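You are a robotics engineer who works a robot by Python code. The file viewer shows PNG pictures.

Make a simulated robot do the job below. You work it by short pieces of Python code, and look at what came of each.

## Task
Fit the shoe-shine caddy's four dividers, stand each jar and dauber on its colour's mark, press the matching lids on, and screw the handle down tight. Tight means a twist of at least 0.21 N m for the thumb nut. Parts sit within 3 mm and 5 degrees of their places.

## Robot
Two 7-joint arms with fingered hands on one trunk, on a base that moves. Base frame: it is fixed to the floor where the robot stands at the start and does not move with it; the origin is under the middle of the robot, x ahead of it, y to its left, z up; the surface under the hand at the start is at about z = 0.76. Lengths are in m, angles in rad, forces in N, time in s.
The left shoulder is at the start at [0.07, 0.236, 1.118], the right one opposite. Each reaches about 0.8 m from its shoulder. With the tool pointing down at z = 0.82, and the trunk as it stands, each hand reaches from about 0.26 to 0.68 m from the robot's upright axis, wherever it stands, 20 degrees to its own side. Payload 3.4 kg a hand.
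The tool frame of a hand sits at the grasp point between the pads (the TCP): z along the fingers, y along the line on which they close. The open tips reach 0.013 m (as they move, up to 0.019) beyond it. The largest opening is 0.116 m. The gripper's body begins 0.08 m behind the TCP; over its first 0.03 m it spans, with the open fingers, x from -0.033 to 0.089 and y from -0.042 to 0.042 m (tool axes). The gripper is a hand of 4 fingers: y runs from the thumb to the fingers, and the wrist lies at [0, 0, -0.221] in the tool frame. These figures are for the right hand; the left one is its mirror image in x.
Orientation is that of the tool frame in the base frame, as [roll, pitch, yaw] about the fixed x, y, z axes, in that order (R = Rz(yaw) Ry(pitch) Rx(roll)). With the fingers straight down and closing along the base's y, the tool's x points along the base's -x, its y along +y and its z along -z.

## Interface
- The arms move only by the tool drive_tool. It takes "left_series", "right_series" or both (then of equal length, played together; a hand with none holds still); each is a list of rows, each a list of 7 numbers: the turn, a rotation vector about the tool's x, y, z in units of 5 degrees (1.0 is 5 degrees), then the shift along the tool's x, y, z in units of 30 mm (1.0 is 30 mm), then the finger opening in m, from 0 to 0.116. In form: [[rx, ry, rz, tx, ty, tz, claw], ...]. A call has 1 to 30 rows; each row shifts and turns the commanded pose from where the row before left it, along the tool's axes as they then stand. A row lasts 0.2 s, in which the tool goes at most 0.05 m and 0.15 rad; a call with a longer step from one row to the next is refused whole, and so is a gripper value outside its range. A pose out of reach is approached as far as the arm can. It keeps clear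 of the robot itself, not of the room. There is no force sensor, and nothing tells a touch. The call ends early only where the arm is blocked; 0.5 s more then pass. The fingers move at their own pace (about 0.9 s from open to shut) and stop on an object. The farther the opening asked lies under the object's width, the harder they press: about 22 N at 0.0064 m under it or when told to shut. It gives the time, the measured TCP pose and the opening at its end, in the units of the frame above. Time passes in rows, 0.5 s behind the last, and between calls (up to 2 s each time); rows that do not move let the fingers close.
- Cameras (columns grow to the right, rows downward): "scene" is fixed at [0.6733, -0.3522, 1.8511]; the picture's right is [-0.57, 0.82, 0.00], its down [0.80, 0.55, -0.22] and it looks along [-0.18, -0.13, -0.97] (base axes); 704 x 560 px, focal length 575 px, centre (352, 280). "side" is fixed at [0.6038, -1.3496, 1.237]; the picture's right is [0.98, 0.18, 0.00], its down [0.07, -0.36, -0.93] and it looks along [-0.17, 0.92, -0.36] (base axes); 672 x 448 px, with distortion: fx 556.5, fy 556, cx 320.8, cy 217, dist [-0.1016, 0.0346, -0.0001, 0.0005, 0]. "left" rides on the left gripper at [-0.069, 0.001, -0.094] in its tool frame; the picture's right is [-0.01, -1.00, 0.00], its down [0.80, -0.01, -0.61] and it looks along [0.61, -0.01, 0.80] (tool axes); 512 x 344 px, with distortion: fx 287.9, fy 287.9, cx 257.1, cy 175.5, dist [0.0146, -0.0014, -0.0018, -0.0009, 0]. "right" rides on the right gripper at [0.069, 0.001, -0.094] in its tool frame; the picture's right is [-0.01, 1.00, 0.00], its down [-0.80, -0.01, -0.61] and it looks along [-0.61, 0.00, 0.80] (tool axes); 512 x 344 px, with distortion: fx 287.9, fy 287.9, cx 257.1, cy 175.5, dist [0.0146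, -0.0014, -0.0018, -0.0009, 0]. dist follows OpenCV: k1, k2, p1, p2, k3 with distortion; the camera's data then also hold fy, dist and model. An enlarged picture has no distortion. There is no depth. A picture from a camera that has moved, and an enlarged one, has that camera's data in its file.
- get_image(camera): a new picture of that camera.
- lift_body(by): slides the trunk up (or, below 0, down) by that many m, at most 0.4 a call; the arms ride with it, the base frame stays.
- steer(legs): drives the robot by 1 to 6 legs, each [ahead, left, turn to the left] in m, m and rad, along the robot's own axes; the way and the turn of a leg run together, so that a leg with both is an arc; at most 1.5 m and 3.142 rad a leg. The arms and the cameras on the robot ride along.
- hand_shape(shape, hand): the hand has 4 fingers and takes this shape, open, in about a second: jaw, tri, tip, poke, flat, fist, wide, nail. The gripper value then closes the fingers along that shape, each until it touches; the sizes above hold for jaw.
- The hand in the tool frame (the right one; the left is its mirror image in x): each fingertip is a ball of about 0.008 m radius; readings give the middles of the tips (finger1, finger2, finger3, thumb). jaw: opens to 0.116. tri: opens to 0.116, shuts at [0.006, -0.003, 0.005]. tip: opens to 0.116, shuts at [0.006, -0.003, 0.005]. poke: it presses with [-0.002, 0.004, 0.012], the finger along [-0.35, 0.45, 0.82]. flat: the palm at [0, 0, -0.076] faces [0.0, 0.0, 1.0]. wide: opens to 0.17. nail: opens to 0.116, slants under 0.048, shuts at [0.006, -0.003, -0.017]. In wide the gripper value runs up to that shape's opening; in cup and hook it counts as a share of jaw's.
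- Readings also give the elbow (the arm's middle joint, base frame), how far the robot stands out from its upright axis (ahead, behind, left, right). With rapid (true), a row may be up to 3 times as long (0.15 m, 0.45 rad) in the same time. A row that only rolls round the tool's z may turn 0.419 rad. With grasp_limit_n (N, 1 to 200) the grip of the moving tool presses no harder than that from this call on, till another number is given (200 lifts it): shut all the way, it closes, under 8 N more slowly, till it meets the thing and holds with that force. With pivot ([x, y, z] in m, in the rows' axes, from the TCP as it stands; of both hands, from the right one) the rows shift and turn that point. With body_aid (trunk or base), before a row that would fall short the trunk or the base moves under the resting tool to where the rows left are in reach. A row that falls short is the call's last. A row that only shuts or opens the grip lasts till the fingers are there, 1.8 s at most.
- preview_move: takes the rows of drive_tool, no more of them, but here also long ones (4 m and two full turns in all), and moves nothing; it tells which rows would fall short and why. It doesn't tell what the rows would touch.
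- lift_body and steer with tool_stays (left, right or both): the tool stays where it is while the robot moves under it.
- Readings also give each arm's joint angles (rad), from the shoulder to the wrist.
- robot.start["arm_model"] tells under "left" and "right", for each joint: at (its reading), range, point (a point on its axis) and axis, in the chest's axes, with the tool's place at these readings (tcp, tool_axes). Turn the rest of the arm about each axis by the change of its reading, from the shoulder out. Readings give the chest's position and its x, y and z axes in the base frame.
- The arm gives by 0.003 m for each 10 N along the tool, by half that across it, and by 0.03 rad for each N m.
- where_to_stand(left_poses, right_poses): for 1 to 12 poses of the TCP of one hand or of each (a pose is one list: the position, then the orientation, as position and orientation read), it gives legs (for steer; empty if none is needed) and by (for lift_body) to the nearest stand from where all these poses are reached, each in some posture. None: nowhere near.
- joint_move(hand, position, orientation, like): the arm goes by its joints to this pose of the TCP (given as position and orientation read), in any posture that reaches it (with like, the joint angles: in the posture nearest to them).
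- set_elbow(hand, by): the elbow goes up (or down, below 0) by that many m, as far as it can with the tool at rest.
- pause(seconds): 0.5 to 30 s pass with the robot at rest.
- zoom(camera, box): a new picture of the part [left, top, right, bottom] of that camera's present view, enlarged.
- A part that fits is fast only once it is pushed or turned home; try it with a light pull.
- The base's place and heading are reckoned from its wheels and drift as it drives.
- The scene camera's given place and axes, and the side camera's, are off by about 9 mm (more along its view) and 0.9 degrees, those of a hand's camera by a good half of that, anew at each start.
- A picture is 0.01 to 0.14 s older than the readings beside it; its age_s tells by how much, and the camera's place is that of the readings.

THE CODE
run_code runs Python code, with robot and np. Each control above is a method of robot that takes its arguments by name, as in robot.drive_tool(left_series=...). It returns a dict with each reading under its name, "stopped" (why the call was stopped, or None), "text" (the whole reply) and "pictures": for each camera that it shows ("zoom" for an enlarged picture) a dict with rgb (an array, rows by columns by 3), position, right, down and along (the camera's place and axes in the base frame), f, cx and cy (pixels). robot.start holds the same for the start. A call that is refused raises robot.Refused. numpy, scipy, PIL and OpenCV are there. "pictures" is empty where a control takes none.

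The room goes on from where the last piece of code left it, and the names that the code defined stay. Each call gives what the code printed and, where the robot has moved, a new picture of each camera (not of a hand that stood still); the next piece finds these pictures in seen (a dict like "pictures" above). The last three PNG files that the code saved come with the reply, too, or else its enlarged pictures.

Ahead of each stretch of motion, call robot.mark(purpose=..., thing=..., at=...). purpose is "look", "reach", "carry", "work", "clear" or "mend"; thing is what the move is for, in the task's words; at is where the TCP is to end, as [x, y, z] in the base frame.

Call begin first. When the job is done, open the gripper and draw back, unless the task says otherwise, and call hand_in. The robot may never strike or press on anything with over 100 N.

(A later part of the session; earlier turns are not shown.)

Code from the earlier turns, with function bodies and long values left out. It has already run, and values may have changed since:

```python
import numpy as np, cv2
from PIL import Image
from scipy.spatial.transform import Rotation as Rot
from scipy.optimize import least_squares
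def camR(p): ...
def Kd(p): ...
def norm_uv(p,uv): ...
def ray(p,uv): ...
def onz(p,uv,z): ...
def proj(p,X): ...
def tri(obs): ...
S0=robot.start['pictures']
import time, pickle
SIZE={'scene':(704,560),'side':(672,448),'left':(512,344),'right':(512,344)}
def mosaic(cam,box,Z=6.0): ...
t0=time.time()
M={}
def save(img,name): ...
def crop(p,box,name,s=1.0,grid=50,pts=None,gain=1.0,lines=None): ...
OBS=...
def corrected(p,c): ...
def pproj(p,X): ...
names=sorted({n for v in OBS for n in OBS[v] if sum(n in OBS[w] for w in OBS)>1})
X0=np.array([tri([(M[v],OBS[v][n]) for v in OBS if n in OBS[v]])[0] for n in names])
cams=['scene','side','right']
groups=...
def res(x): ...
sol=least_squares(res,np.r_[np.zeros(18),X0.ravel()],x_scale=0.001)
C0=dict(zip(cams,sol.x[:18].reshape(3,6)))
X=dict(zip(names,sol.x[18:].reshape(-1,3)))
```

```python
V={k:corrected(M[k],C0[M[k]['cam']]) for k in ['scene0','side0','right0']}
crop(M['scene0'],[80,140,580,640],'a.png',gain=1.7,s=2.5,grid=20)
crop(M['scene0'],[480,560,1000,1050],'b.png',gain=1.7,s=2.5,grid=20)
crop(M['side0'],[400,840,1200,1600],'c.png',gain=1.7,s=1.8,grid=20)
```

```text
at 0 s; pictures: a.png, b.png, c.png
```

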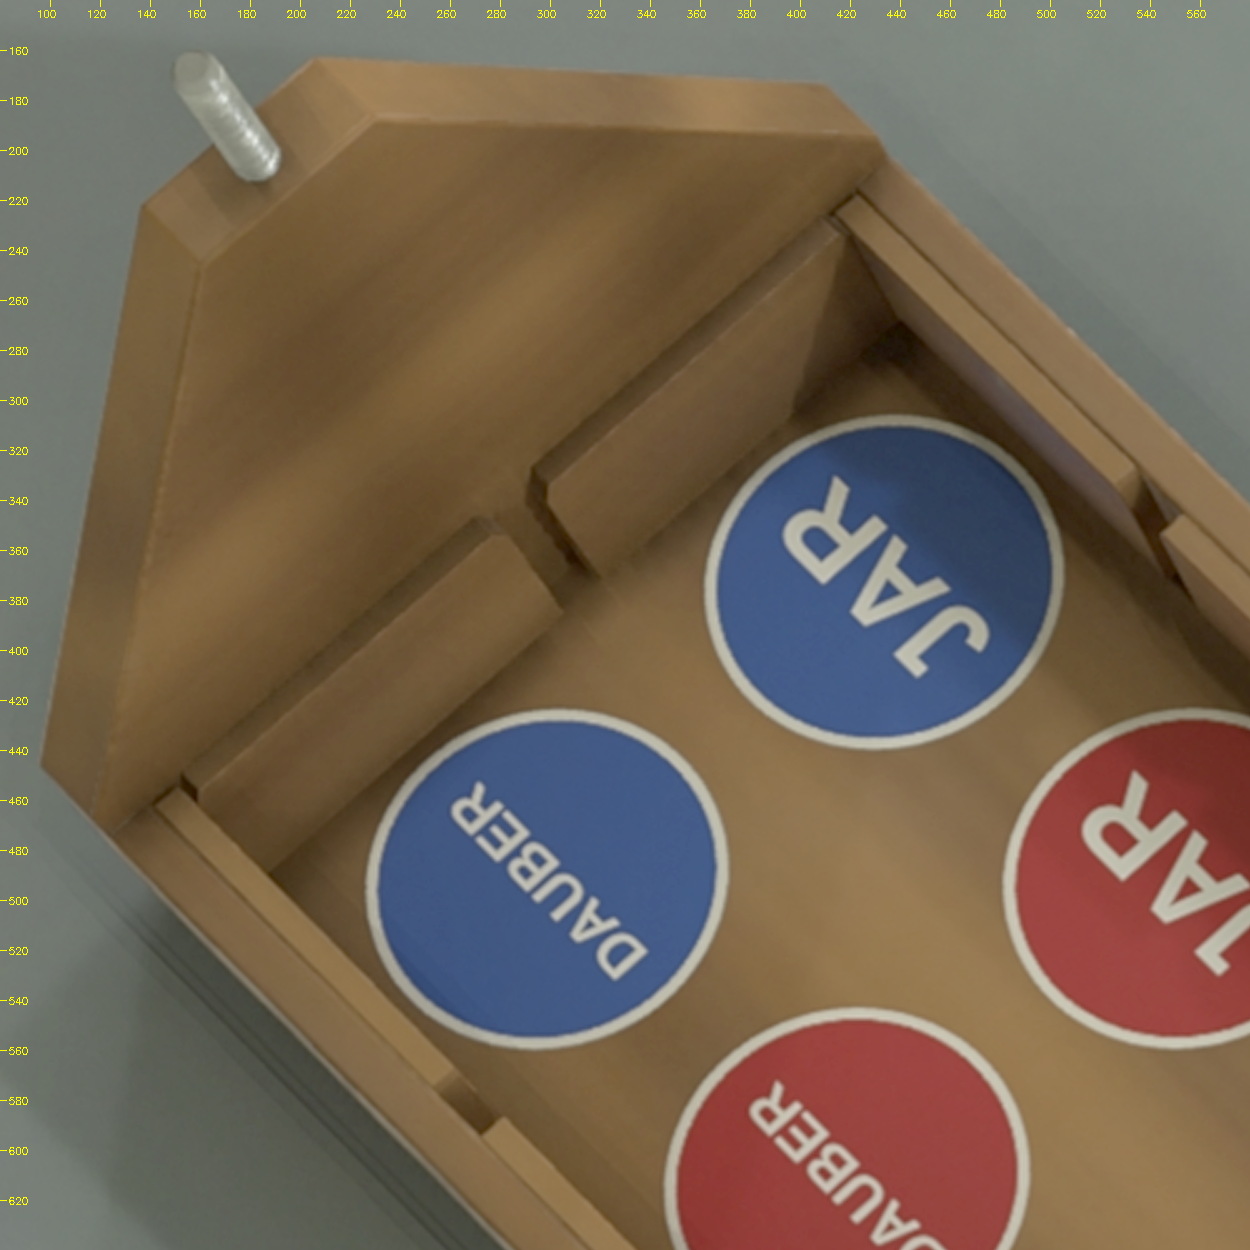

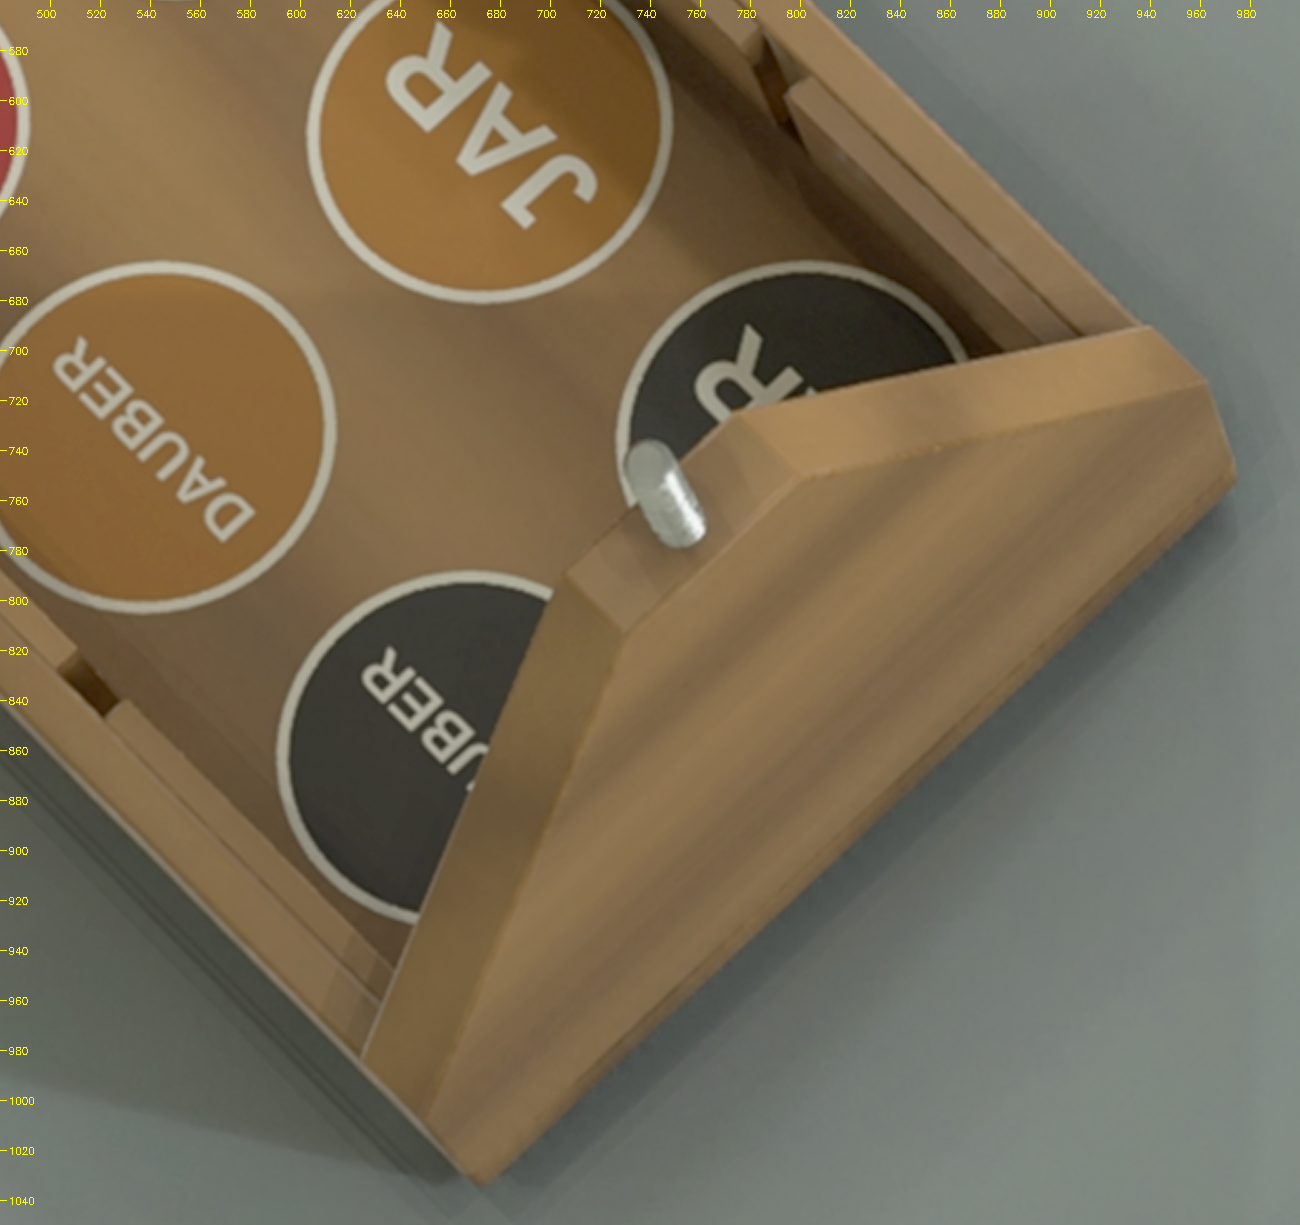

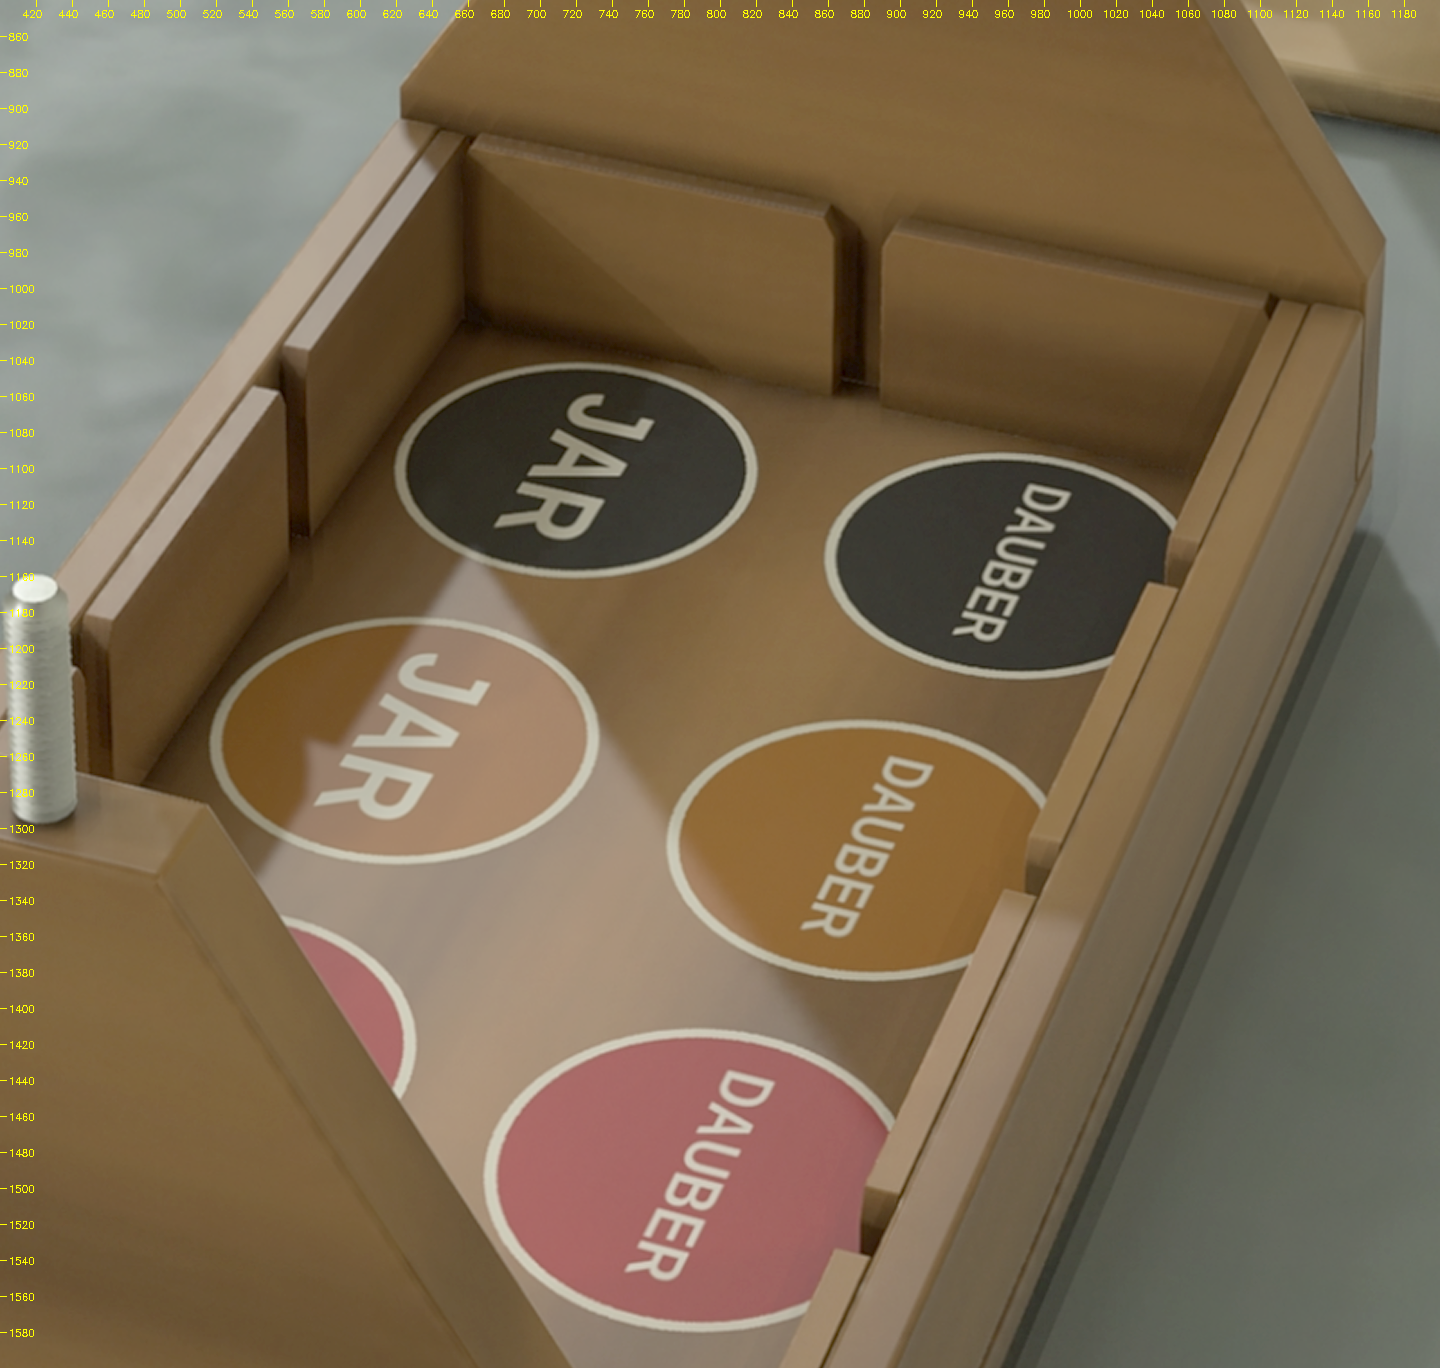

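```python
cc=(X['sF']+X['sN'])/2; a=(X['sN']-X['sF']); cyaw=np.arctan2(a[1],a[0]); print(cc,np.degrees(cyaw))
ea=np.array([np.cos(cyaw),np.sin(cyaw),0]); eb=np.array([np.sin(cyaw),-np.cos(cyaw),0])
def toC(P): P=np.array(P); return np.array([(P-cc)@ea,(P-cc)@eb,P[2]])
def onplane(p,uv,P0,n):
    o,v=ray(p,uv); return o+v*((P0-o)@n)/(v@n)
A=lambda u,v:(80+u/2.5-.3,140+v/2.5-.3)
B=lambda u,v:(480+u/2.5-.3,560+v/2.5-.3)
Cc=lambda u,v:(400+u/1.8-.2,840+v/1.8-.2)
s0,d0=V['scene0'],V['side0']
for nm,(u1,u2) in dict(gtopFin_b=(A(202,268),Cc(208,803)),gr3_b_near_in=(B(128,698),Cc(1171,535)),gr3_b_far_in=(B(70,644),Cc(1149,583)),gr3_a_near_in=(B(789,92),Cc(308,349)),gr3_a_far_in=(B(745,53),Cc(277,391))).items():
    P_,e=tri([(s0,u1),(d0,u2)]); print(nm,toC(P_),e)
for n in ['mdB','mdO','mdR','mjO']: print(n,toC(X[n]))
for n in ['mjB','mjR']: print(n,toC(onz(s0,OBS['scene0'][n],0.7689)))
print('gable N inner face pts')
for nm,uv in dict(shoulder=Cc(400,88),walltop_out=Cc(401,118),walltop_in=Cc(440,128),liner_in=Cc(468,137),b_liner_in=Cc(1280,298),b_wall_in=Cc(1310,303),b_wall_out=Cc(1360,312),b_sh=Cc(1366,275)).items():
    print(nm,toC(onplane(d0,uv,cc+ea*0.1222,ea)))
print('end liner')
for nm,uv in dict(l_top=Cc(825,219),l_ch=Cc(835,236),l_bot=Cc(833,396),r_top=Cc(892,231),r_ch=Cc(882,248),r_bot=Cc(880,405)).items():
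    print(nm,toC(onplane(d0,uv,cc+ea*0.1182,ea)))
print('floor pts',toC(onz(d0,Cc(833,396),0.7689)),toC(onz(d0,Cc(308,535),0.7689)),toC(onz(d0,Cc(289,570),0.7689)))
for nm,uv in dict(a=A(315,57),b=A(375,120),c=A(202,268),d=A(143,205),e=B(738,412),f=B(805,477),g=B(628,636),h=B(565,572)).items(): print('gtop',nm,toC(onz(s0,uv,0.8842)))
print('dividers')
sb=lambda u,v:(1450+u,1000+v); sdc=lambda u,v:(50+u,50+v)
for nm,(u1,u2) in dict(d1_near=(sb(601,853),sdc(1107,206)),d2_near=(sb(477,989),sdc(1252,223)),d3_near=(sb(349,1127),sdc(1401,242)),d1_slot=(sb(749,996),sdc(1141,143)),d2_slot=(sb(624,1137),sdc(1281,158)),d3_slot=(sb(497,1281),sdc(1426,175)),d1_far=(sb(908,1153),sdc(1175,114)),d3_far=(sb(656,1440),sdc(1447,144)),L_near=((1020,1352),sdc(1223,643)),L_far=(sb(138,921),sdc(1364,331)),L_mid=((1298,1627),sdc(1305,424))).items():
    P_,e=tri([(s0,u1),(d0,u2)]); print(nm,P_,e)
```

```text
[ 0.502  -0.796   0.9071] 79.79027147231197
gtopFin_b [-0.1218  0.0141  0.8831] [0.0001 0.0001]
gr3_b_near_in [0.0644 0.0574 0.7976] [0.0002 0.0002]
gr3_b_far_in [0.054  0.0577 0.7978] [0.0001 0.0001]
gr3_a_near_in [ 0.0643 -0.0573  0.7973] [0.0001 0.0001]
gr3_a_far_in [ 0.0558 -0.0575  0.7962] [0.0004 0.0004]
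mdB [-0.0912  0.0304  0.7689]
mdO [0.0295 0.0302 0.769 ]
mdR [-0.0307  0.0304  0.7689]
mjO [ 0.0291 -0.0297  0.7689]
mjB [-0.0911 -0.0296  0.7689]
mjR [-0.0309 -0.0296  0.7689]
gable N inner face pts
shoulder [ 0.1222 -0.0682  0.8004]
walltop_out [ 0.1222 -0.0681  0.7956]
walltop_in [ 0.1222 -0.0623  0.7953]
liner_in [ 0.1222 -0.0582  0.7947]
b_liner_in [0.1222 0.0566 0.7955]
b_wall_in [0.1222 0.0606 0.7956]
b_wall_out [0.1222 0.0673 0.7958]
b_sh [0.1222 0.0679 0.8016]
end liner
l_top [ 0.1182 -0.005   0.796 ]
l_ch [ 0.1182 -0.0036  0.7937]
l_bot [ 0.1182 -0.0035  0.7683]
r_top [0.1182 0.0044 0.7963]
r_ch [0.1182 0.003  0.7933]
r_bot [0.1182 0.0032 0.7685]
floor pts [ 0.1174 -0.0032  0.7689] [ 0.0637 -0.0576  0.7689] [ 0.056  -0.057   0.7689]
gtop a [-0.1326 -0.0136  0.8842]
gtop b [-0.1211 -0.0133  0.8842]
gtop c [-0.1212  0.0143  0.8842]
gtop d [-0.1325  0.0139  0.8842]
gtop e [ 0.1217 -0.0141  0.8842]
gtop f [ 0.1331 -0.0142  0.8842]
gtop g [0.1327 0.0136 0.8842]
gtop h [0.1217 0.0135 0.8842]
dividers
d1_near [ 0.5595 -0.181   0.7951] [0. 0.]
d2_near [ 0.6136 -0.1903  0.7955] [0.0003 0.0003]
d3_near [ 0.6677 -0.2     0.7954] [0.0004 0.0004]
d1_slot [ 0.5695 -0.1249  0.8012] [0.0004 0.0004]
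d2_slot [ 0.6238 -0.1341  0.8017] [0.0004 0.0004]
d3_slot [ 0.6783 -0.143   0.8016] [0.0001 0.0001]
d1_far [ 0.5802 -0.0618  0.7923] [0. 0.]
d3_far [ 0.6888 -0.0807  0.7929] [0.0001 0.0001]
L_near [ 0.6129 -0.5201  0.794 ] [0.0003 0.0003]
L_far [ 0.6541 -0.2827  0.7933] [0. 0.]
L_mid [ 0.6334 -0.4017  0.81  ] [0.0001 0.0001]
at 0 s; pictures: none, as the robot has not moved
```

```python
AM=robot.start['arm_model']
def fk(q,hand='right',full=False):
    m=AM[hand]; R=np.eye(3); t=np.zeros(3); pts=[]; axs=[]
    for i in range(7):
        ax=np.array(m['axis'][i]);ax=ax/np.linalg.norm(ax); p=np.array(m['point'][i])
        pts.append(R@p+t); axs.append(R@ax)
        Ri=Rot.from_rotvec(ax*(q[i]-m['at'][i])).as_matrix()
        t=t+R@(p-Ri@p); R=R@Ri
    P=R@np.array(m['tcp'])+t; Rt=R@np.array(m['tool_axes']).T
    return (P,Rt,np.array(pts),np.array(axs)) if full else (P,Rt)
def Rdown(psi): return Rot.from_euler('xyz',[np.pi,0,psi]).as_matrix()
def ik(P,R,q0,hand='right',it=120,margin=0.08):
    lo,hi=np.array(AM[hand]['range']).T; lo=lo+margin; hi=hi-margin; q=np.clip(np.array(q0,float),lo,hi)
    for k in range(it):
        p,Rt,pts,axs=fk(q,hand,True)
        e=np.r_[P-p,0.25*Rot.from_matrix(R@Rt.T).as_rotvec()]
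        if np.linalg.norm(e)<2e-4: break
        J=np.vstack([np.cross(axs,p-pts).T,0.25*axs.T])
        for _ in range(2):
            dq=J.T@np.linalg.solve(J@J.T+1e-4*np.eye(6),e)
            bad=((q<=lo+1e-9)&(dq<0))|((q>=hi-1e-9)&(dq>0)); 
            if not bad.any(): break
            J[:,bad]=0
        dq*=min(1,0.3/np.abs(dq).max()); q=np.clip(q+dq,lo,hi)
    return q,np.linalg.norm(e)
q0=np.array(AM['right']['at']); p,Rt,pts,axs=fk(q0,full=True)
qq=q0.copy()
for e in [0.035,0.3,0.5,0.7,1.0,1.5,2.0,2.5]:
    qq[3]=e; pts=fk(qq,full=True)[2]; print(e,np.linalg.norm(pts[5]-pts[1]))
C=lambda a,b,z:np.r_[(cc+ea*a+eb*b)[:2],z]
d=np.radians
poses=[(np.r_[0.679,-0.140,0.797],80),(np.r_[0.570,-0.121,0.797],80),(C(-0.06,0,0.8),170),(np.r_[0.633,-0.402,0.8],80),(np.r_[0.343,-0.371,0.82],170),(np.r_[0.458,-0.088,0.82],170),(C(-0.09,0.03,0.85),80),(C(-0.09,-0.03,0.82),80),(np.r_[0.672,-0.24,0.78],170),(C(-0.127,0,0.91),170),(np.r_[0.336,-0.458,0.78],170),(np.r_[0.386,-0.166,0.85],170)]
r=robot.where_to_stand(right_poses=[list(map(float,p))+[np.pi,0,float(d(y))] for p,y in poses]); print(r['text'])
r=robot.where_to_stand(right_poses=[list(map(float,p))+[np.pi,0,float(d(y))] for p,y in poses[:4]]); print(r['text'])
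print(onz(s0,(1672,752),0.779),onz(s0,(1426,1046),0.779))
```

```text
0.035 0.5780535184591287
0.3 0.5792273597530807
0.5 0.5734020353458341
0.7 0.5618634062429386
1.0 0.5341129302925215
1.5 0.461741075463484
2.0 0.3608603332871568
2.5 0.23799208943209144
legs: [[0.225, -0.3, 0.0], [0.0, 0.0, 0.524]]
by: 0.2
legs: [[0.225, -0.225, 0.0], [0.0, 0.0, 0.262]]
by: 0.0
[ 0.3339 -0.4635  0.779 ] [ 0.4598 -0.4738  0.779 ]
at 0 s; pictures: scene, side
```

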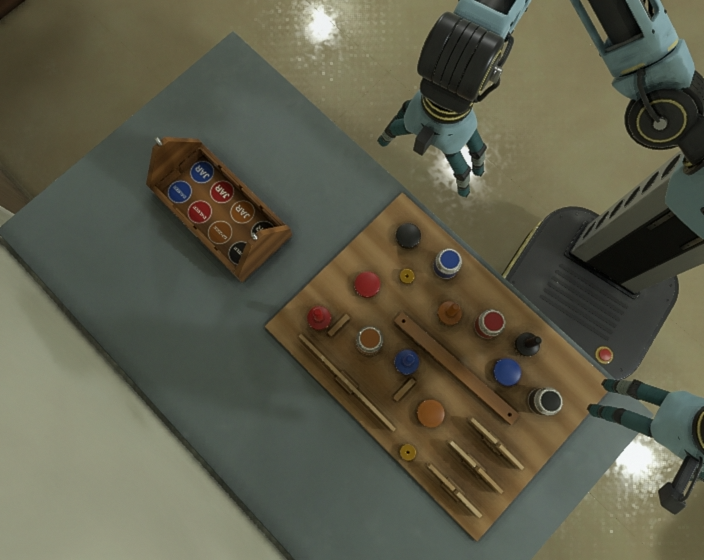

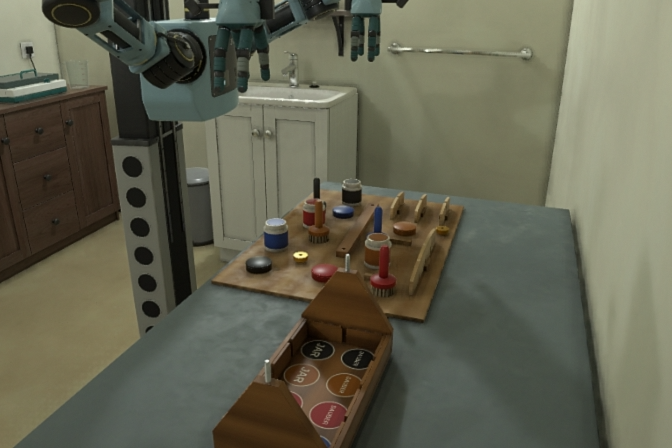

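```python
def Rof(o): return Rot.from_euler('xyz',o).as_matrix()
def Rz(a): return Rot.from_euler('z',a).as_matrix()
def rows_from(P,R,targets):
    rows=[]
    for Pn,Rn,g in targets:
        rows.append(list(map(float,np.r_[Rot.from_matrix(R.T@Rn).as_rotvec()/d(5),R.T@(Pn-P)/0.03,g]))); P,R=Pn,Rn
    return rows
st=robot.start
def prev(stance,lift,tour):
    x,y,h=stance; T=[]
    for p,yaw in tour:
        T.append((Rz(-d(h))@(np.array(p)-[x,y,lift]),Rdown(d(yaw-h)),0.05))
    return robot.preview_move(right_series=rows_from(np.array(st['right_position']),Rof(st['right_orientation']),T))
def stance(S,h): v=np.array(S)-(Rz(d(h))@[0.068,-0.236,0])[:2]; return (v[0],v[1],h)
up=lambda p,z:np.r_[p[:2],z]
d1,d2,d3,dL=np.array([0.570,-0.121,0.797]),np.array([0.6245,-0.131,0.797]),np.array([0.679,-0.140,0.797]),np.array([0.633,-0.402,0.8])
tourA=[(up(d3,0.9),80),(d3,80),(up(d3,0.95),80),(C(-0.06,0,0.93),170),(C(-0.06,0,0.8),170),(C(-0.06,0,0.93),170),(up(dL,0.9),80),(dL,80),(C(0,0,0.95),80),(C(0,0,0.8),80)]
for h in [0,15,30,45]:
    s_=stance((0.25,-0.445),h); r=prev(s_,0,tourA); print(np.round(s_,3),r['text'])
print(r.keys())
```

```text
[ 0.182 -0.209  0.   ] right hand would fall short: row 1, 2, 3, 4, 7, 8, 9 (row 1: joint 2, 7 at its end (1 is at the shoulder); short by 0.326 m and 0.925 rad; another posture of the arm reaches the last pose; with body_aid the robot looks for a place from which the rows are in reach)
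right fingertips at the last pose, as now bent (base frame): [[0.387, -0.579, 0.796], [0.38, -0.616, 0.796], [0.25, -0.594, 0.796], [0.257, -0.556, 0.796]]
[ 0.123 -0.235 15.   ] right hand would fall short: row 1, 2, 3, 4, 7, 8, 9 (row 1: joint 2, 7 at its end (1 is at the shoulder); short by 0.271 m and 1.012 rad; another posture of the arm reaches the last pose; with body_aid the robot looks for a place from which the rows are in reach)
right fingertips at the last pose, as now bent (base frame): [[0.287, -0.65, 0.796], [0.271, -0.685, 0.796], [0.151, -0.629, 0.796], [0.167, -0.595, 0.796]]
[ 0.073 -0.275 30.   ] right hand would fall short: row 1, 2, 3, 4, 7, 8, 9 (row 1: joint 2, 7 at its end (1 is at the shoulder); short by 0.216 m and 1.1 rad; another posture of the arm reaches the last pose; with body_aid the robot looks for a place from which the rows are in reach)
right fingertips at the last pose, as now bent (base frame): [[0.172, -0.694, 0.796], [0.148, -0.723, 0.796], [0.047, -0.638, 0.795], [0.071, -0.609, 0.795]]
[ 0.035 -0.326 45.   ] right hand would fall short: row 1, 2, 3, 4, 7, 8, 9, 10 (row 1: joint 2, 7 at its end (1 is at the shoulder); short by 0.167 m and 1.134 rad; another posture of the arm reaches the last pose; with body_aid the robot looks for a place from which the rows are in reach)
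right fingertips at the last pose, as now bent (base frame): [[0.05, -0.706, 0.795], [0.019, -0.727, 0.795], [-0.057, -0.619, 0.795], [-0.026, -0.598, 0.795]]
dict_keys(['stopped', 'text', 'right hand would fall short', 'right fingertips at the last pose, as now bent (base frame)', 'pictures'])
at 0 s; pictures: scene, side
```

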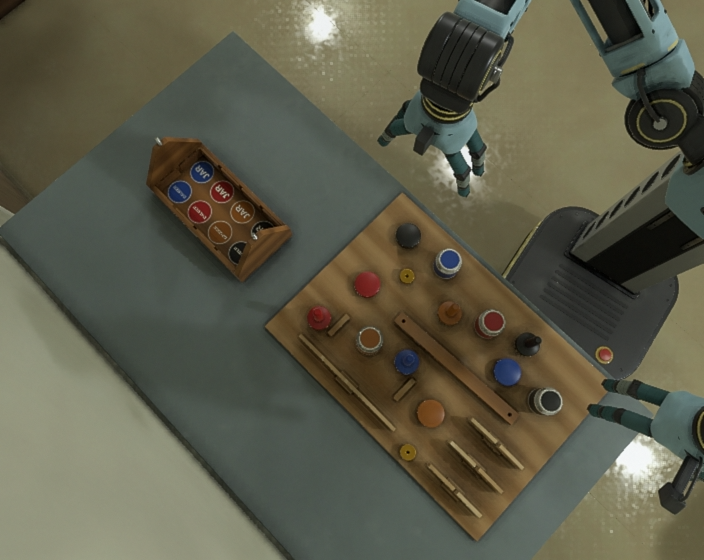

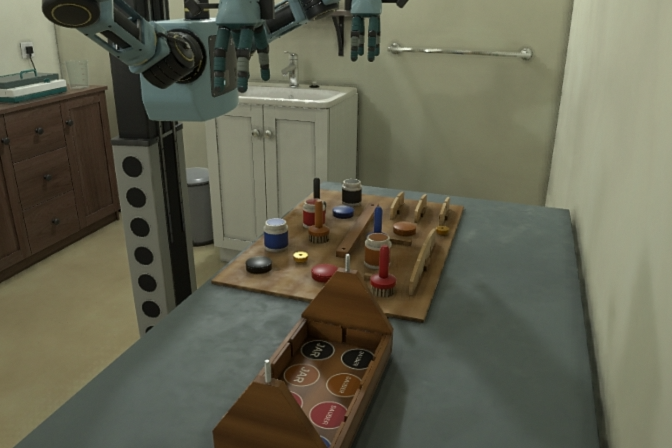

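```python
tourA=[(np.r_[0.62,-0.25,1.0],230),(up(d3,0.9),260),(d3,260),(up(d3,0.9),260),(np.r_[0.62,-0.45,0.95],215),(C(-0.06,0,0.93),170),(C(-0.06,0,0.8),170),(C(-0.06,0,0.93),170),(up(dL,0.9),260),(dL,260),(up(dL,0.95),260),(C(0,0,0.95),260),(C(0,0,0.8),260),(C(0,0,0.95),260)]
jB,jR,jK,jO=[X[k] for k in('jB','jR','jK','jO')]
tourB=[(up(jO,0.95),260),(up(jB,0.87),260),(up(jB,0.81),260),(up(jB,0.87),260),(C(0.1,-0.15,0.9),260),(C(-0.09,-0.03,0.9),260),(C(-0.09,-0.03,0.815),260),(C(-0.09,-0.03,0.95),260),(up(jO,0.95),260),(up(jK,0.9),260),(up(jK,0.81),260),(up(jK,0.95),260),(up(X['dK'],0.94),260),(up(X['dK'],0.84),260),(up(X['dK'],0.94),260),(up(jO,1.0),260),(C(-0.09,0.03,0.95),260),(C(-0.09,0.03,0.845),260),(C(-0.09,0.03,0.95),260),(up(jO,0.95),260),(np.r_[0.334,-0.4635,0.84],260),(np.r_[0.334,-0.4635,0.775],260),(np.r_[0.334,-0.4635,0.85],260),(up(jO,0.95),260),(up(X['nut2'],0.775),260),(C(-0.127,0,0.95),260),(C(-0.127,0,0.9),260)]
for h in [0,15,30]:
    s_=stance((0.25,-0.445),h); r=prev(s_,0,tourA); print(np.round(s_,3),'A',r.get('right hand would fall short',r['text'][:100]))
    for lift in (0.15,0.2):
        r=prev(s_,lift,tourB); print('  B',lift,r.get('right hand would fall short',r['text'][:100]))
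```

```text
[ 0.182 -0.209  0.   ] A row 1, 2, 3, 4, 5 (row 1: the arm would meet the other arm; short by 0.077 m and 0.14 rad; another posture of the arm reaches the last pose; with body_aid the robot looks for a place from which the rows are in reach)
Traceback (most recent call last):
  File "code12", line 8, in <module>
    r=prev(s_,lift,tourB); print('  B',lift,r.get('right hand would fall short',r['text'][:100]))
  File "code11", line 14, in prev
    return robot.preview_move(right_series=rows_from(np.array(st['right_position']),Rof(st['right_orientation']),T))
           ~~~~~~~~~~~~~~~~~~^^^^^^^^^^^^^^^^^^^^^^^^^^^^^^^^^^^^^^^^^^^^^^^^^^^^^^^^^^^^^^^^^^^^^^^^^^^^^^^^^^^^^^^
Refused: row 20 goes too far
at 0 s; pictures: scene, side
```

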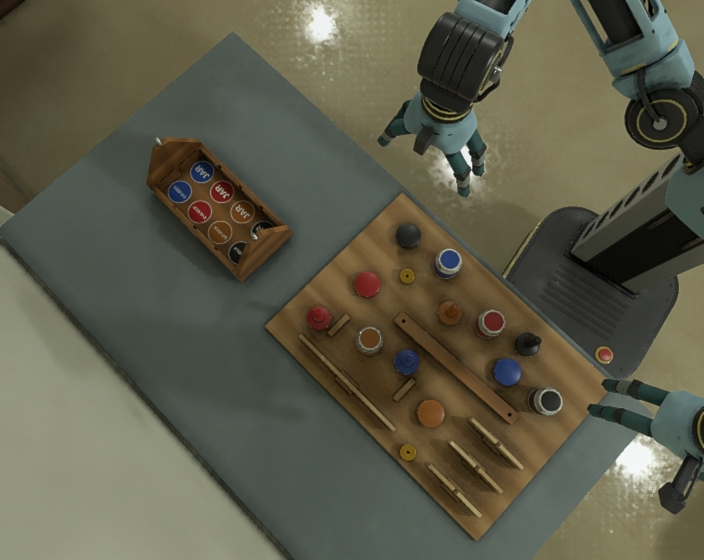

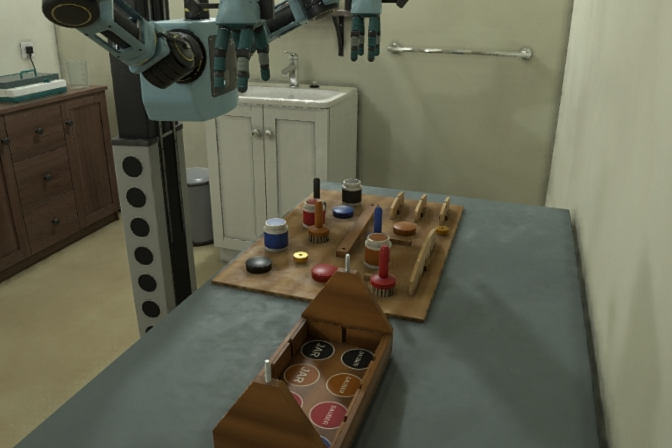

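```python
M['sidehands0']=mosaic('side',[195,0,420,100],Z=6)
M['scenehand0']=mosaic('scene',[370,60,510,205],Z=5)
crop(M['sidehands0'],[0,0,1350,620],'a.png',gain=1.5,grid=100)
crop(M['scenehand0'],[0,0,720,730],'b.png',gain=1.5,grid=100)
def interp(P0,R0,P1,R1,n,ease=True):
    rv=Rot.from_matrix(R0.T@R1).as_rotvec(); out=[]
    for k in range(1,n+1):
        s=k/n; s=(3*s*s-2*s**3)*0.6+0.4*s if ease else s
        out.append((P0+(P1-P0)*s,R0@Rot.from_rotvec(rv*s).as_matrix()))
    return out
PL,RL=np.array(st['left_position']),Rof(st['left_orientation'])
from scipy.interpolate import CubicSpline
W=np.array([[*PL,180],[0.44,0.22,1.05,235],[0.22,0.52,0.90,300]]); cs=CubicSpline([0,.45,1],W)
n=24; ss=[(3*s*s-2*s**3)*0.6+0.4*s for s in np.arange(1,n+1)/n]
TL=[(cs(s)[:3],Rdown(d(cs(s)[3])),0.116) for s in ss]
rowsL=rows_from(PL,RL,TL); print(np.abs(np.array(rowsL)).max(0))
print(robot.preview_move(left_series=rowsL)['text'])
```

```text
[0.0414 0.0105 1.3003 0.8544 0.9556 0.4483 0.116 ]
every row is in reach
left fingertips at the last pose, as now bent (base frame): [[0.15, 0.503, 0.893], [0.169, 0.47, 0.893], [0.283, 0.537, 0.893], [0.264, 0.569, 0.893]]
at 0 s; pictures: scene, side, a.png, b.png
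```

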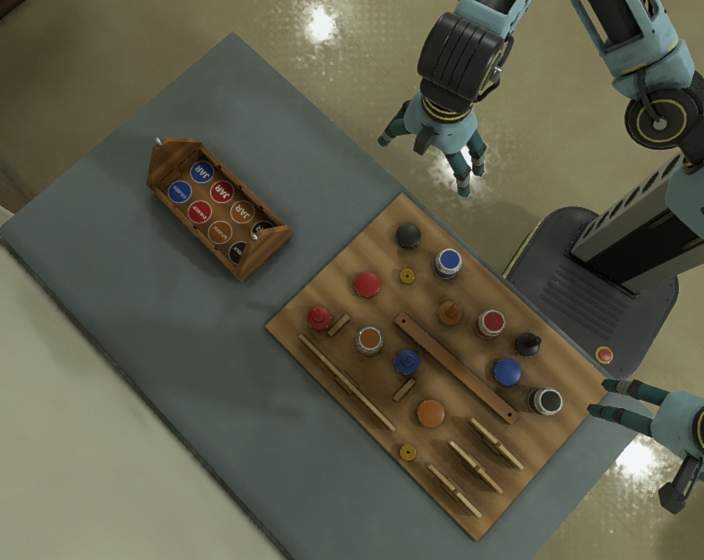

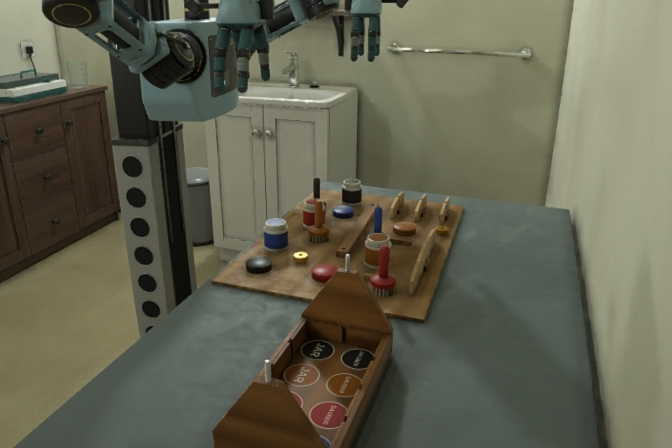

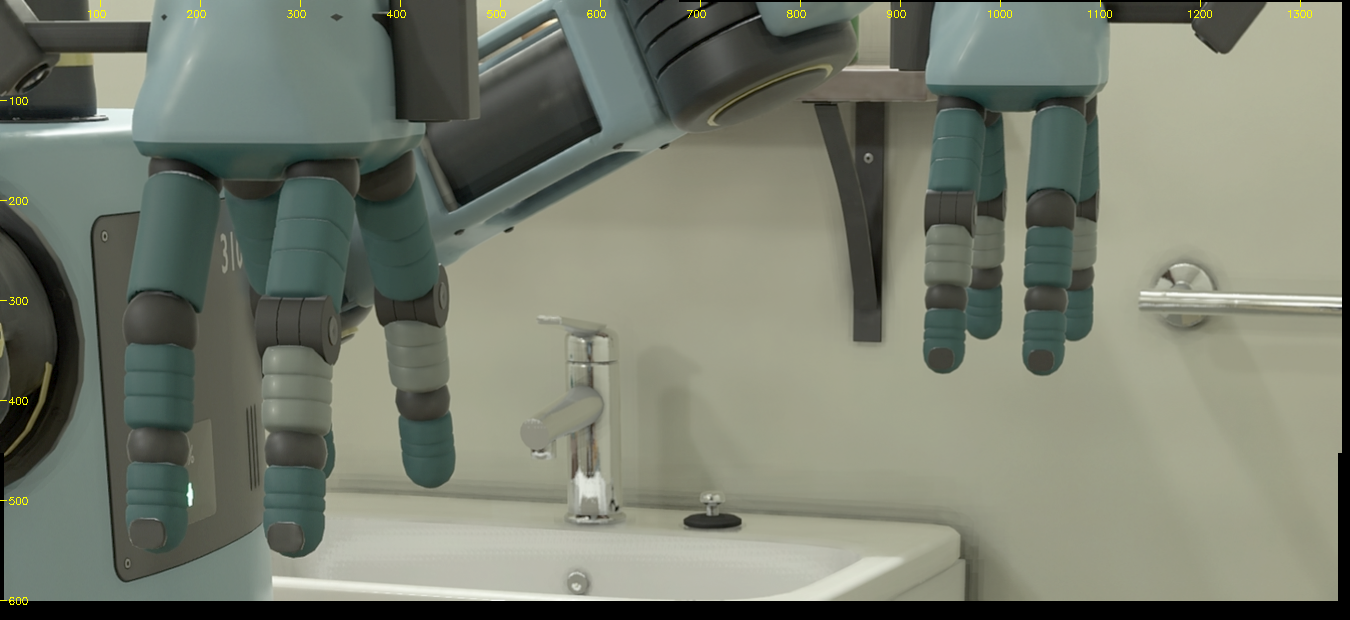

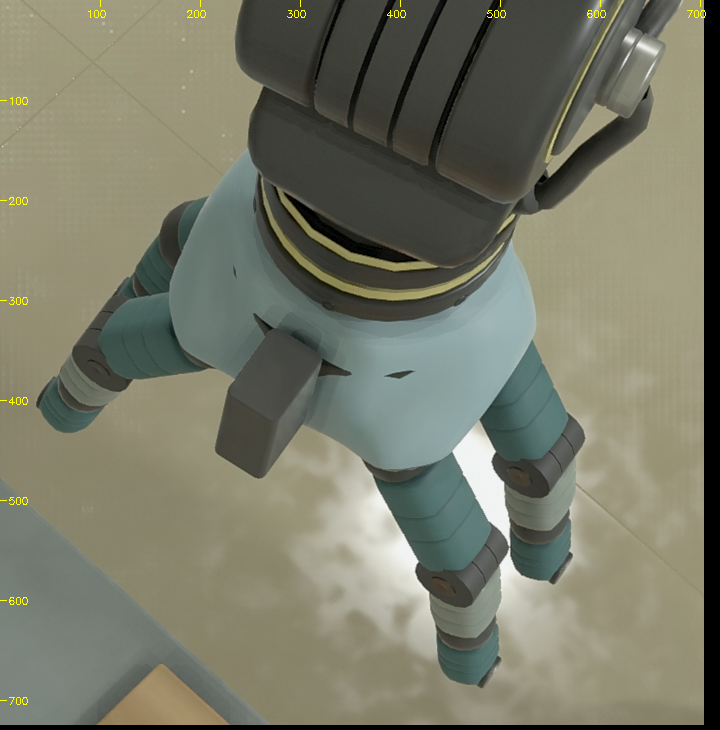

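```python
robot.mark(purpose='clear',thing='left hand, out of the way of the work',at=[0.22,0.52,0.90])
r=robot.drive_tool(left_series=rowsL); print(r['text'])
```

```text
time: 5.3
left_position: [0.2154, 0.5216, 0.8975]
left_orientation: [-3.141, -0.003, -1.046]
left_gripper_width: 0.1159
left_shape: jaw
left_fingertips: [[-0.0192, 0.0653, 0.0047], [0.0186, 0.0665, 0.0048], [0.0191, -0.066, 0.0056], [-0.0198, -0.0658, 0.0056]]
left_joint angles: [1.773, 2.274, -1.672, 2.171, -1.648, 1.686, 0.424]
left_elbow: [-0.0805, 0.4624, 1.0888]
right_position: [0.3165, -0.4692, 1.1146]
right_orientation: [3.142, -0.003, 3.14]
right_gripper_width: 0.1159
right_shape: jaw
right_fingertips: [[0.0191, 0.0662, 0.0043], [-0.0188, 0.0657, 0.0054], [-0.0194, -0.0662, 0.0052], [0.0192, -0.0658, 0.0047]]
right_joint angles: [0.534, 2.136, -0.225, 1.808, -1.0, 1.789, 1.655]
right_elbow: [0.0214, -0.4671, 1.2555]
left joints allow a turn about the tool's z of: [3.316, -2.618]
trunk travel left (down, up): [-0.625, 0.315]
robot x, y, heading: [0.0012, -0.0022, 0.002]
stands out: [0.355, 0.263, 0.609, 0.545]
chest position: [0.0013, -0.0002, 1.1199]
chest axes: [[1.0, 0.0, -0.0002], [0.0, 1.0, -0.0001], [0.0002, 0.0001, 1.0]]
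at 5 s; pictures: scene, left, side
```

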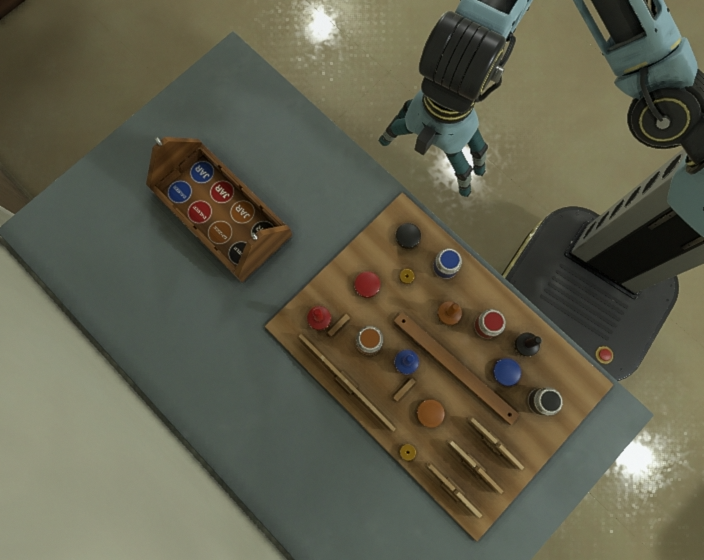

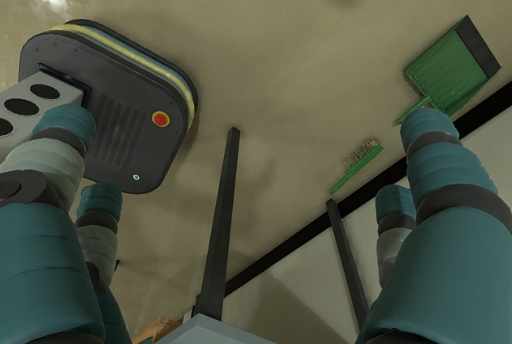

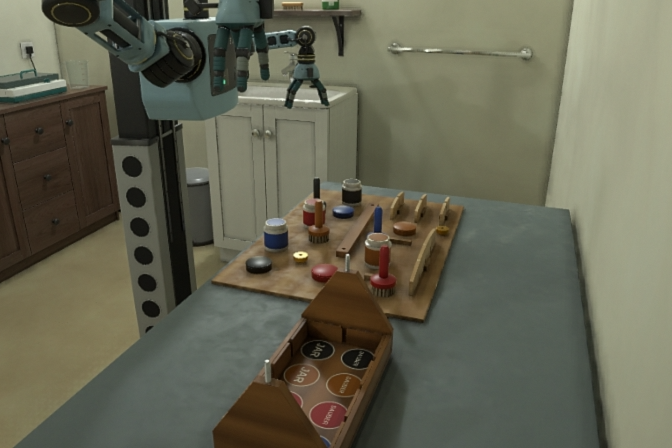

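```python
st=r; L=seen['left']
print('leg',onz(L,(235,130),0),'leg2',onz(L,(331,203),0),'base front',onz(L,(199,105),0.1),onz(L,(170,170),0.2))
tB1=[(up(jO,0.95),260),(up(jB,0.87),260),(up(jB,0.81),260),(up(jB,0.87),260),(C(0.1,-0.15,0.9),260),(C(-0.09,-0.03,0.9),260),(C(-0.09,-0.03,0.815),260),(C(-0.09,-0.03,0.95),260),(up(jO,0.95),260),(up(jK,0.9),260),(up(jK,0.81),260),(up(jK,0.95),260),(up(X['dK'],0.94),260),(up(X['dK'],0.84),260),(up(X['dK'],0.94),260),(up(jO,1.0),260),(C(-0.09,0.03,0.95),260),(C(-0.09,0.03,0.845),260)]
tB2=[(up(jO,0.95),260),(np.r_[0.334,-0.4635,0.84],260),(np.r_[0.334,-0.4635,0.775],260),(np.r_[0.334,-0.4635,0.85],260),(up(jO,0.95),260),(up(X['nut2'],0.775),260),(C(-0.127,0,0.95),260),(C(-0.127,0,0.9),260)]
def short(r): return r.get('right hand would fall short','ok')[:150]
for h in [0,15,30]:
    s_=stance((0.25,-0.445),h); r_=prev(s_,0,tourA); print(np.round(s_,3),'A',short(r_))
    for lift in (0.15,0.2):
        print('  B1',lift,short(prev(s_,lift,tB1)));print('  B2',lift,short(prev(s_,lift,tB2)))
```

```text
leg [0.3826 0.0756 0.    ] leg2 [ 0.95   -0.0355  0.    ] base front [0.2178 0.1477 0.1   ] [ 0.2234 -0.0708  0.2   ]
[ 0.182 -0.209  0.   ] A row 1, 2, 3, 4, 5 (row 1: joint 1, 2 at its end (1 is at the shoulder); short by 0.05 m and 0.087 rad; another posture of the arm reaches the last pos
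  B1 0.15 row 2, 3, 4, 5, 6, 10, 11, 12, 13, 14, 15, 16, 18 (row 2: joint 1, 4 at its end (1 is at the shoulder); short by 0.094 m and 0.0 rad; another posture 
  B2 0.15 row 2, 3, 4, 5, 6, 7 (row 2: joint 4 at its end (1 is at the shoulder); short by 0.097 m and 0.0 rad; another posture of the arm reaches the last pose
  B1 0.2 ok
  B2 0.2 ok
[ 0.123 -0.235 15.   ] A row 2, 3, 4, 5 (row 2: joint 1, 2 at its end (1 is at the shoulder); short by 0.131 m and 0.419 rad; another posture of the arm reaches the last pose;
  B1 0.15 row 2, 3, 4, 5, 6 (row 2: joint 4 at its end (1 is at the shoulder); short by 0.09 m and 0.0 rad; another posture of the arm reaches the last pose; wi
  B2 0.15 row 2, 4, 5 (row 2: joint 4 at its end (1 is at the shoulder); short by 0.097 m and 0.0 rad; another posture of the arm reaches the last pose; with bo
  B1 0.2 row 7, 8, 9, 10, 11, 12, 13, 14, 15, 16 (row 7: joint 1, 5 at its end (1 is at the shoulder); short by 0.061 m and 0.0 rad; another posture of the arm
  B2 0.2 ok
[ 0.073 -0.275 30.   ] A row 2, 3, 4, 5 (row 2: joint 1, 2 at its end (1 is at the shoulder); short by 0.054 m and 0.175 rad; another posture of the arm reaches the last pose;
  B1 0.15 row 2, 3, 4, 5, 6 (row 2: joint 4 at its end (1 is at the shoulder); short by 0.089 m and 0.0 rad; another posture of the arm reaches the last pose; w
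  B2 0.15 row 2, 4, 5 (row 2: joint 4 at its end (1 is at the shoulder); short by 0.096 m and 0.0 rad; another posture of the arm reaches the last pose; with bo
  B1 0.2 row 7, 9, 10, 11, 12, 13, 14, 15, 16 (row 7: joint 5 at its end (1 is at the shoulder); short by 0.033 m and 0.0 rad; another posture of the arm reach
  B2 0.2 ok
at 5 s; pictures: scene, side
```

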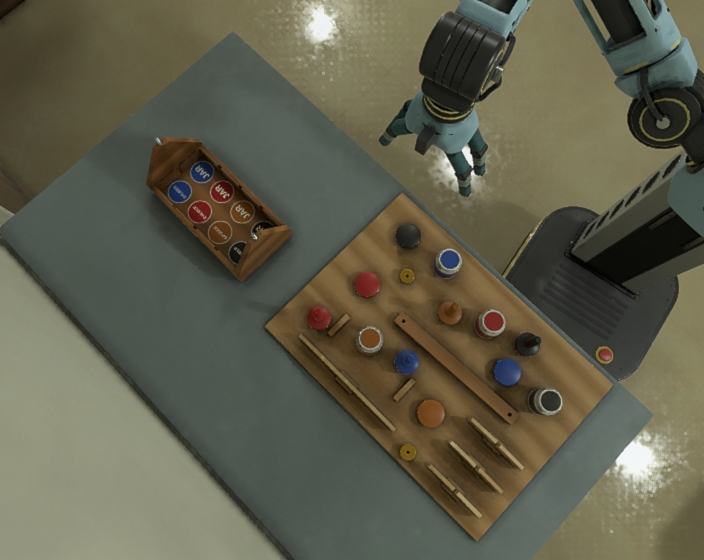

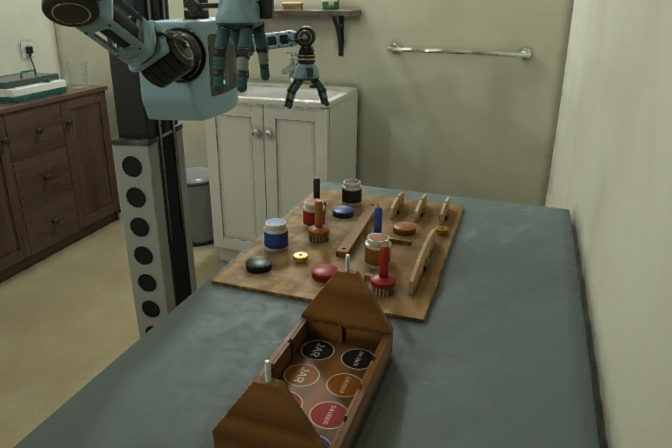

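```python
lo,hi=np.array(AM['right']['range']).T
rng=np.random.default_rng(0)
def margin(q): return min(np.minimum(q-lo,hi-q)[[0,1,2,4,5]].min(),hi[3]-q[3]+0.15,q[3]-0.4,np.pi/2-q[1]+0.1)
seeds=[np.array([a,b,c,1.2,e,1.6,0.]) for a,b,c,e in [(1.5,0.3,-1.4,-1.4),(1.0,0.5,-0.8,-1.0),(2.0,0.3,-2.0,-1.8),(0.5,1.0,-0.5,-1.2),(1.8,1.0,-1.8,-1.5),(1.2,0.0,-0.3,-0.4),(0,0.8,0,-1.0),(2.3,0.8,-2.4,-2.2)]]
def best(P,yaw,s_,lift):
    x,y,h=s_; Pc=Rz(-d(h))@(np.array(P)-[x,y,1.1195+lift]); R=Rdown(d(yaw-h)); b=(-9,None)
    for s0_ in seeds:
        q,e=ik(Pc,R,s0_,it=40,margin=0.02)
        if e<1e-3 and margin(q)>b[0]: b=(margin(q),q)
    return b
crit=[('d3',d3,0),('d1',d1,0),('slot',C(-0.06,0,0.8),0),('jB',up(jB,0.815),.2),('jK',up(jK,0.815),.2),('dK',up(X['dK'],.84),.2),('cellJ',C(-0.09,-0.03,0.82),.2),('cellD',C(-0.09,0.03,0.845),.2),('lidK',np.r_[0.334,-0.4635,0.775],.2),('nut2',up(X['nut2'],0.775),.15),('stud',C(-0.127,0,0.905),.15)]
for S,h in [((0.25,-0.455),8),((0.27,-0.455),8),((0.25,-0.455),20)]:
    s_=stance(S,h); print(np.round(s_,3))
    for nm,P_,lf in crit:
        m_,q=best(P_,260,s_,lf); print('  ',nm,round(m_,2),None if q is None else np.round(q,2))
print('basecorners',onz(S0['scene'],(565,208),0.17),onz(S0['scene'],(678,290),0.17),onz(S0['scene'],(636,374),0.17),onz(S0['scene'],(507,268),0.17),onz(L,(186,115),0.17),onz(L,(150,193),0.17),onz(L,(165,80),0.17))
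```

```text
[ 0.15  -0.231  8.   ]
   d3 0.41 [ 1.39  0.01 -1.64  0.94 -1.67  1.41  1.25]
   d1 0.51 [ 1.39  0.11 -1.67  1.44 -1.73  1.42  1.66]
   slot 0.28 [-0.88  1.12  0.93  1.4  -1.85  1.52 -0.21]
   jB 0.2 [ 1.1   0.75 -2.37  2.22 -2.66  1.06  2.25]
   jK 0.33 [ 0.74 -0.07 -1.58  1.21 -2.38  1.36  1.7 ]
   dK 0.58 [ 0.96  0.18 -1.91  1.77 -2.28  1.32  2.11]
   cellJ 0.45 [-0.38  1.15 -0.03  0.85 -1.6   1.   -0.47]
   cellD 0.16 [ 0.17  1.12 -0.34  0.56 -1.69  1.13 -0.56]
   lidK 0.03 [-0.03  1.18 -1.26  2.11 -2.83  0.96  1.59]
   nut2 0.48 [ 1.17  0.16 -1.9   0.88 -1.65  1.02  1.13]
   stud 0.39 [-0.69  1.28  0.56  0.94 -1.67  1.32 -0.48]
[ 0.17  -0.231  8.   ]
   d3 0.46 [ 1.39  0.06 -1.65  1.07 -1.68  1.41  1.34]
   d1 0.52 [ 1.38  0.12 -1.68  1.51 -1.75  1.43  1.73]
   slot 0.21 [-0.94  1.06  1.    1.45 -1.86  1.53 -0.22]
   jB 0.14 [ 1.07  0.73 -2.39  2.24 -2.72  1.1   2.31]
   jK 0.33 [ 0.71 -0.07 -1.59  1.27 -2.41  1.38  1.74]
   dK 0.55 [ 0.94  0.16 -1.93  1.8  -2.31  1.34  2.16]
   cellJ 0.52 [-0.5   1.04  0.27  0.92 -1.8   1.08 -0.48]
   cellD 0.3 [-0.    1.24 -0.45  0.7  -1.45  1.03 -0.51]
   lidK -9 None
   nut2 0.62 [ 1.08  0.24 -1.73  1.02 -1.86  1.11  1.21]
   stud 0.33 [-0.82  1.21  0.73  1.01 -1.72  1.34 -0.48]
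[ 0.105 -0.256 20.   ]
   d3 0.53 [ 1.5   0.2  -1.82  0.93 -1.46  1.31  1.25]
   d1 0.69 [ 1.53  0.29 -1.83  1.43 -1.57  1.29  1.67]
   slot 0.09 [-1.06  0.94  1.15  1.4  -1.86  1.53 -0.21]
   jB 0.21 [ 1.12  0.86 -2.36  2.22 -2.65  1.02  2.35]
   jK 0.47 [ 0.8   0.07 -1.51  1.21 -2.3   1.32  1.73]
   dK 0.63 [ 0.99  0.33 -1.85  1.77 -2.23  1.27  2.15]
   cellJ 0.45 [-0.63  0.93  0.54  0.85 -1.85  1.11 -0.49]
   cellD 0.16 [-0.11  1.31 -0.69  0.56 -0.98  0.95 -0.6 ]
   lidK 0.03 [-0.51  1.12 -0.74  2.11 -2.83  0.97  1.58]
   nut2 0.48 [ 1.19  0.34 -1.91  0.88 -1.56  0.99  1.13]
   stud 0.24 [-0.91  1.07  0.95  0.94 -1.8   1.38 -0.49]
basecorners [-0.2062 -0.1587  0.17  ] [-0.1723  0.2486  0.17  ] [0.119  0.2634 0.17  ] [ 0.0594 -0.2075  0.17  ] [0.1936 0.131  0.17  ] [ 0.1982 -0.2361  0.17  ] [0.1013 0.2019 0.17  ]
at 5 s; pictures: none, as the robot has not moved
```

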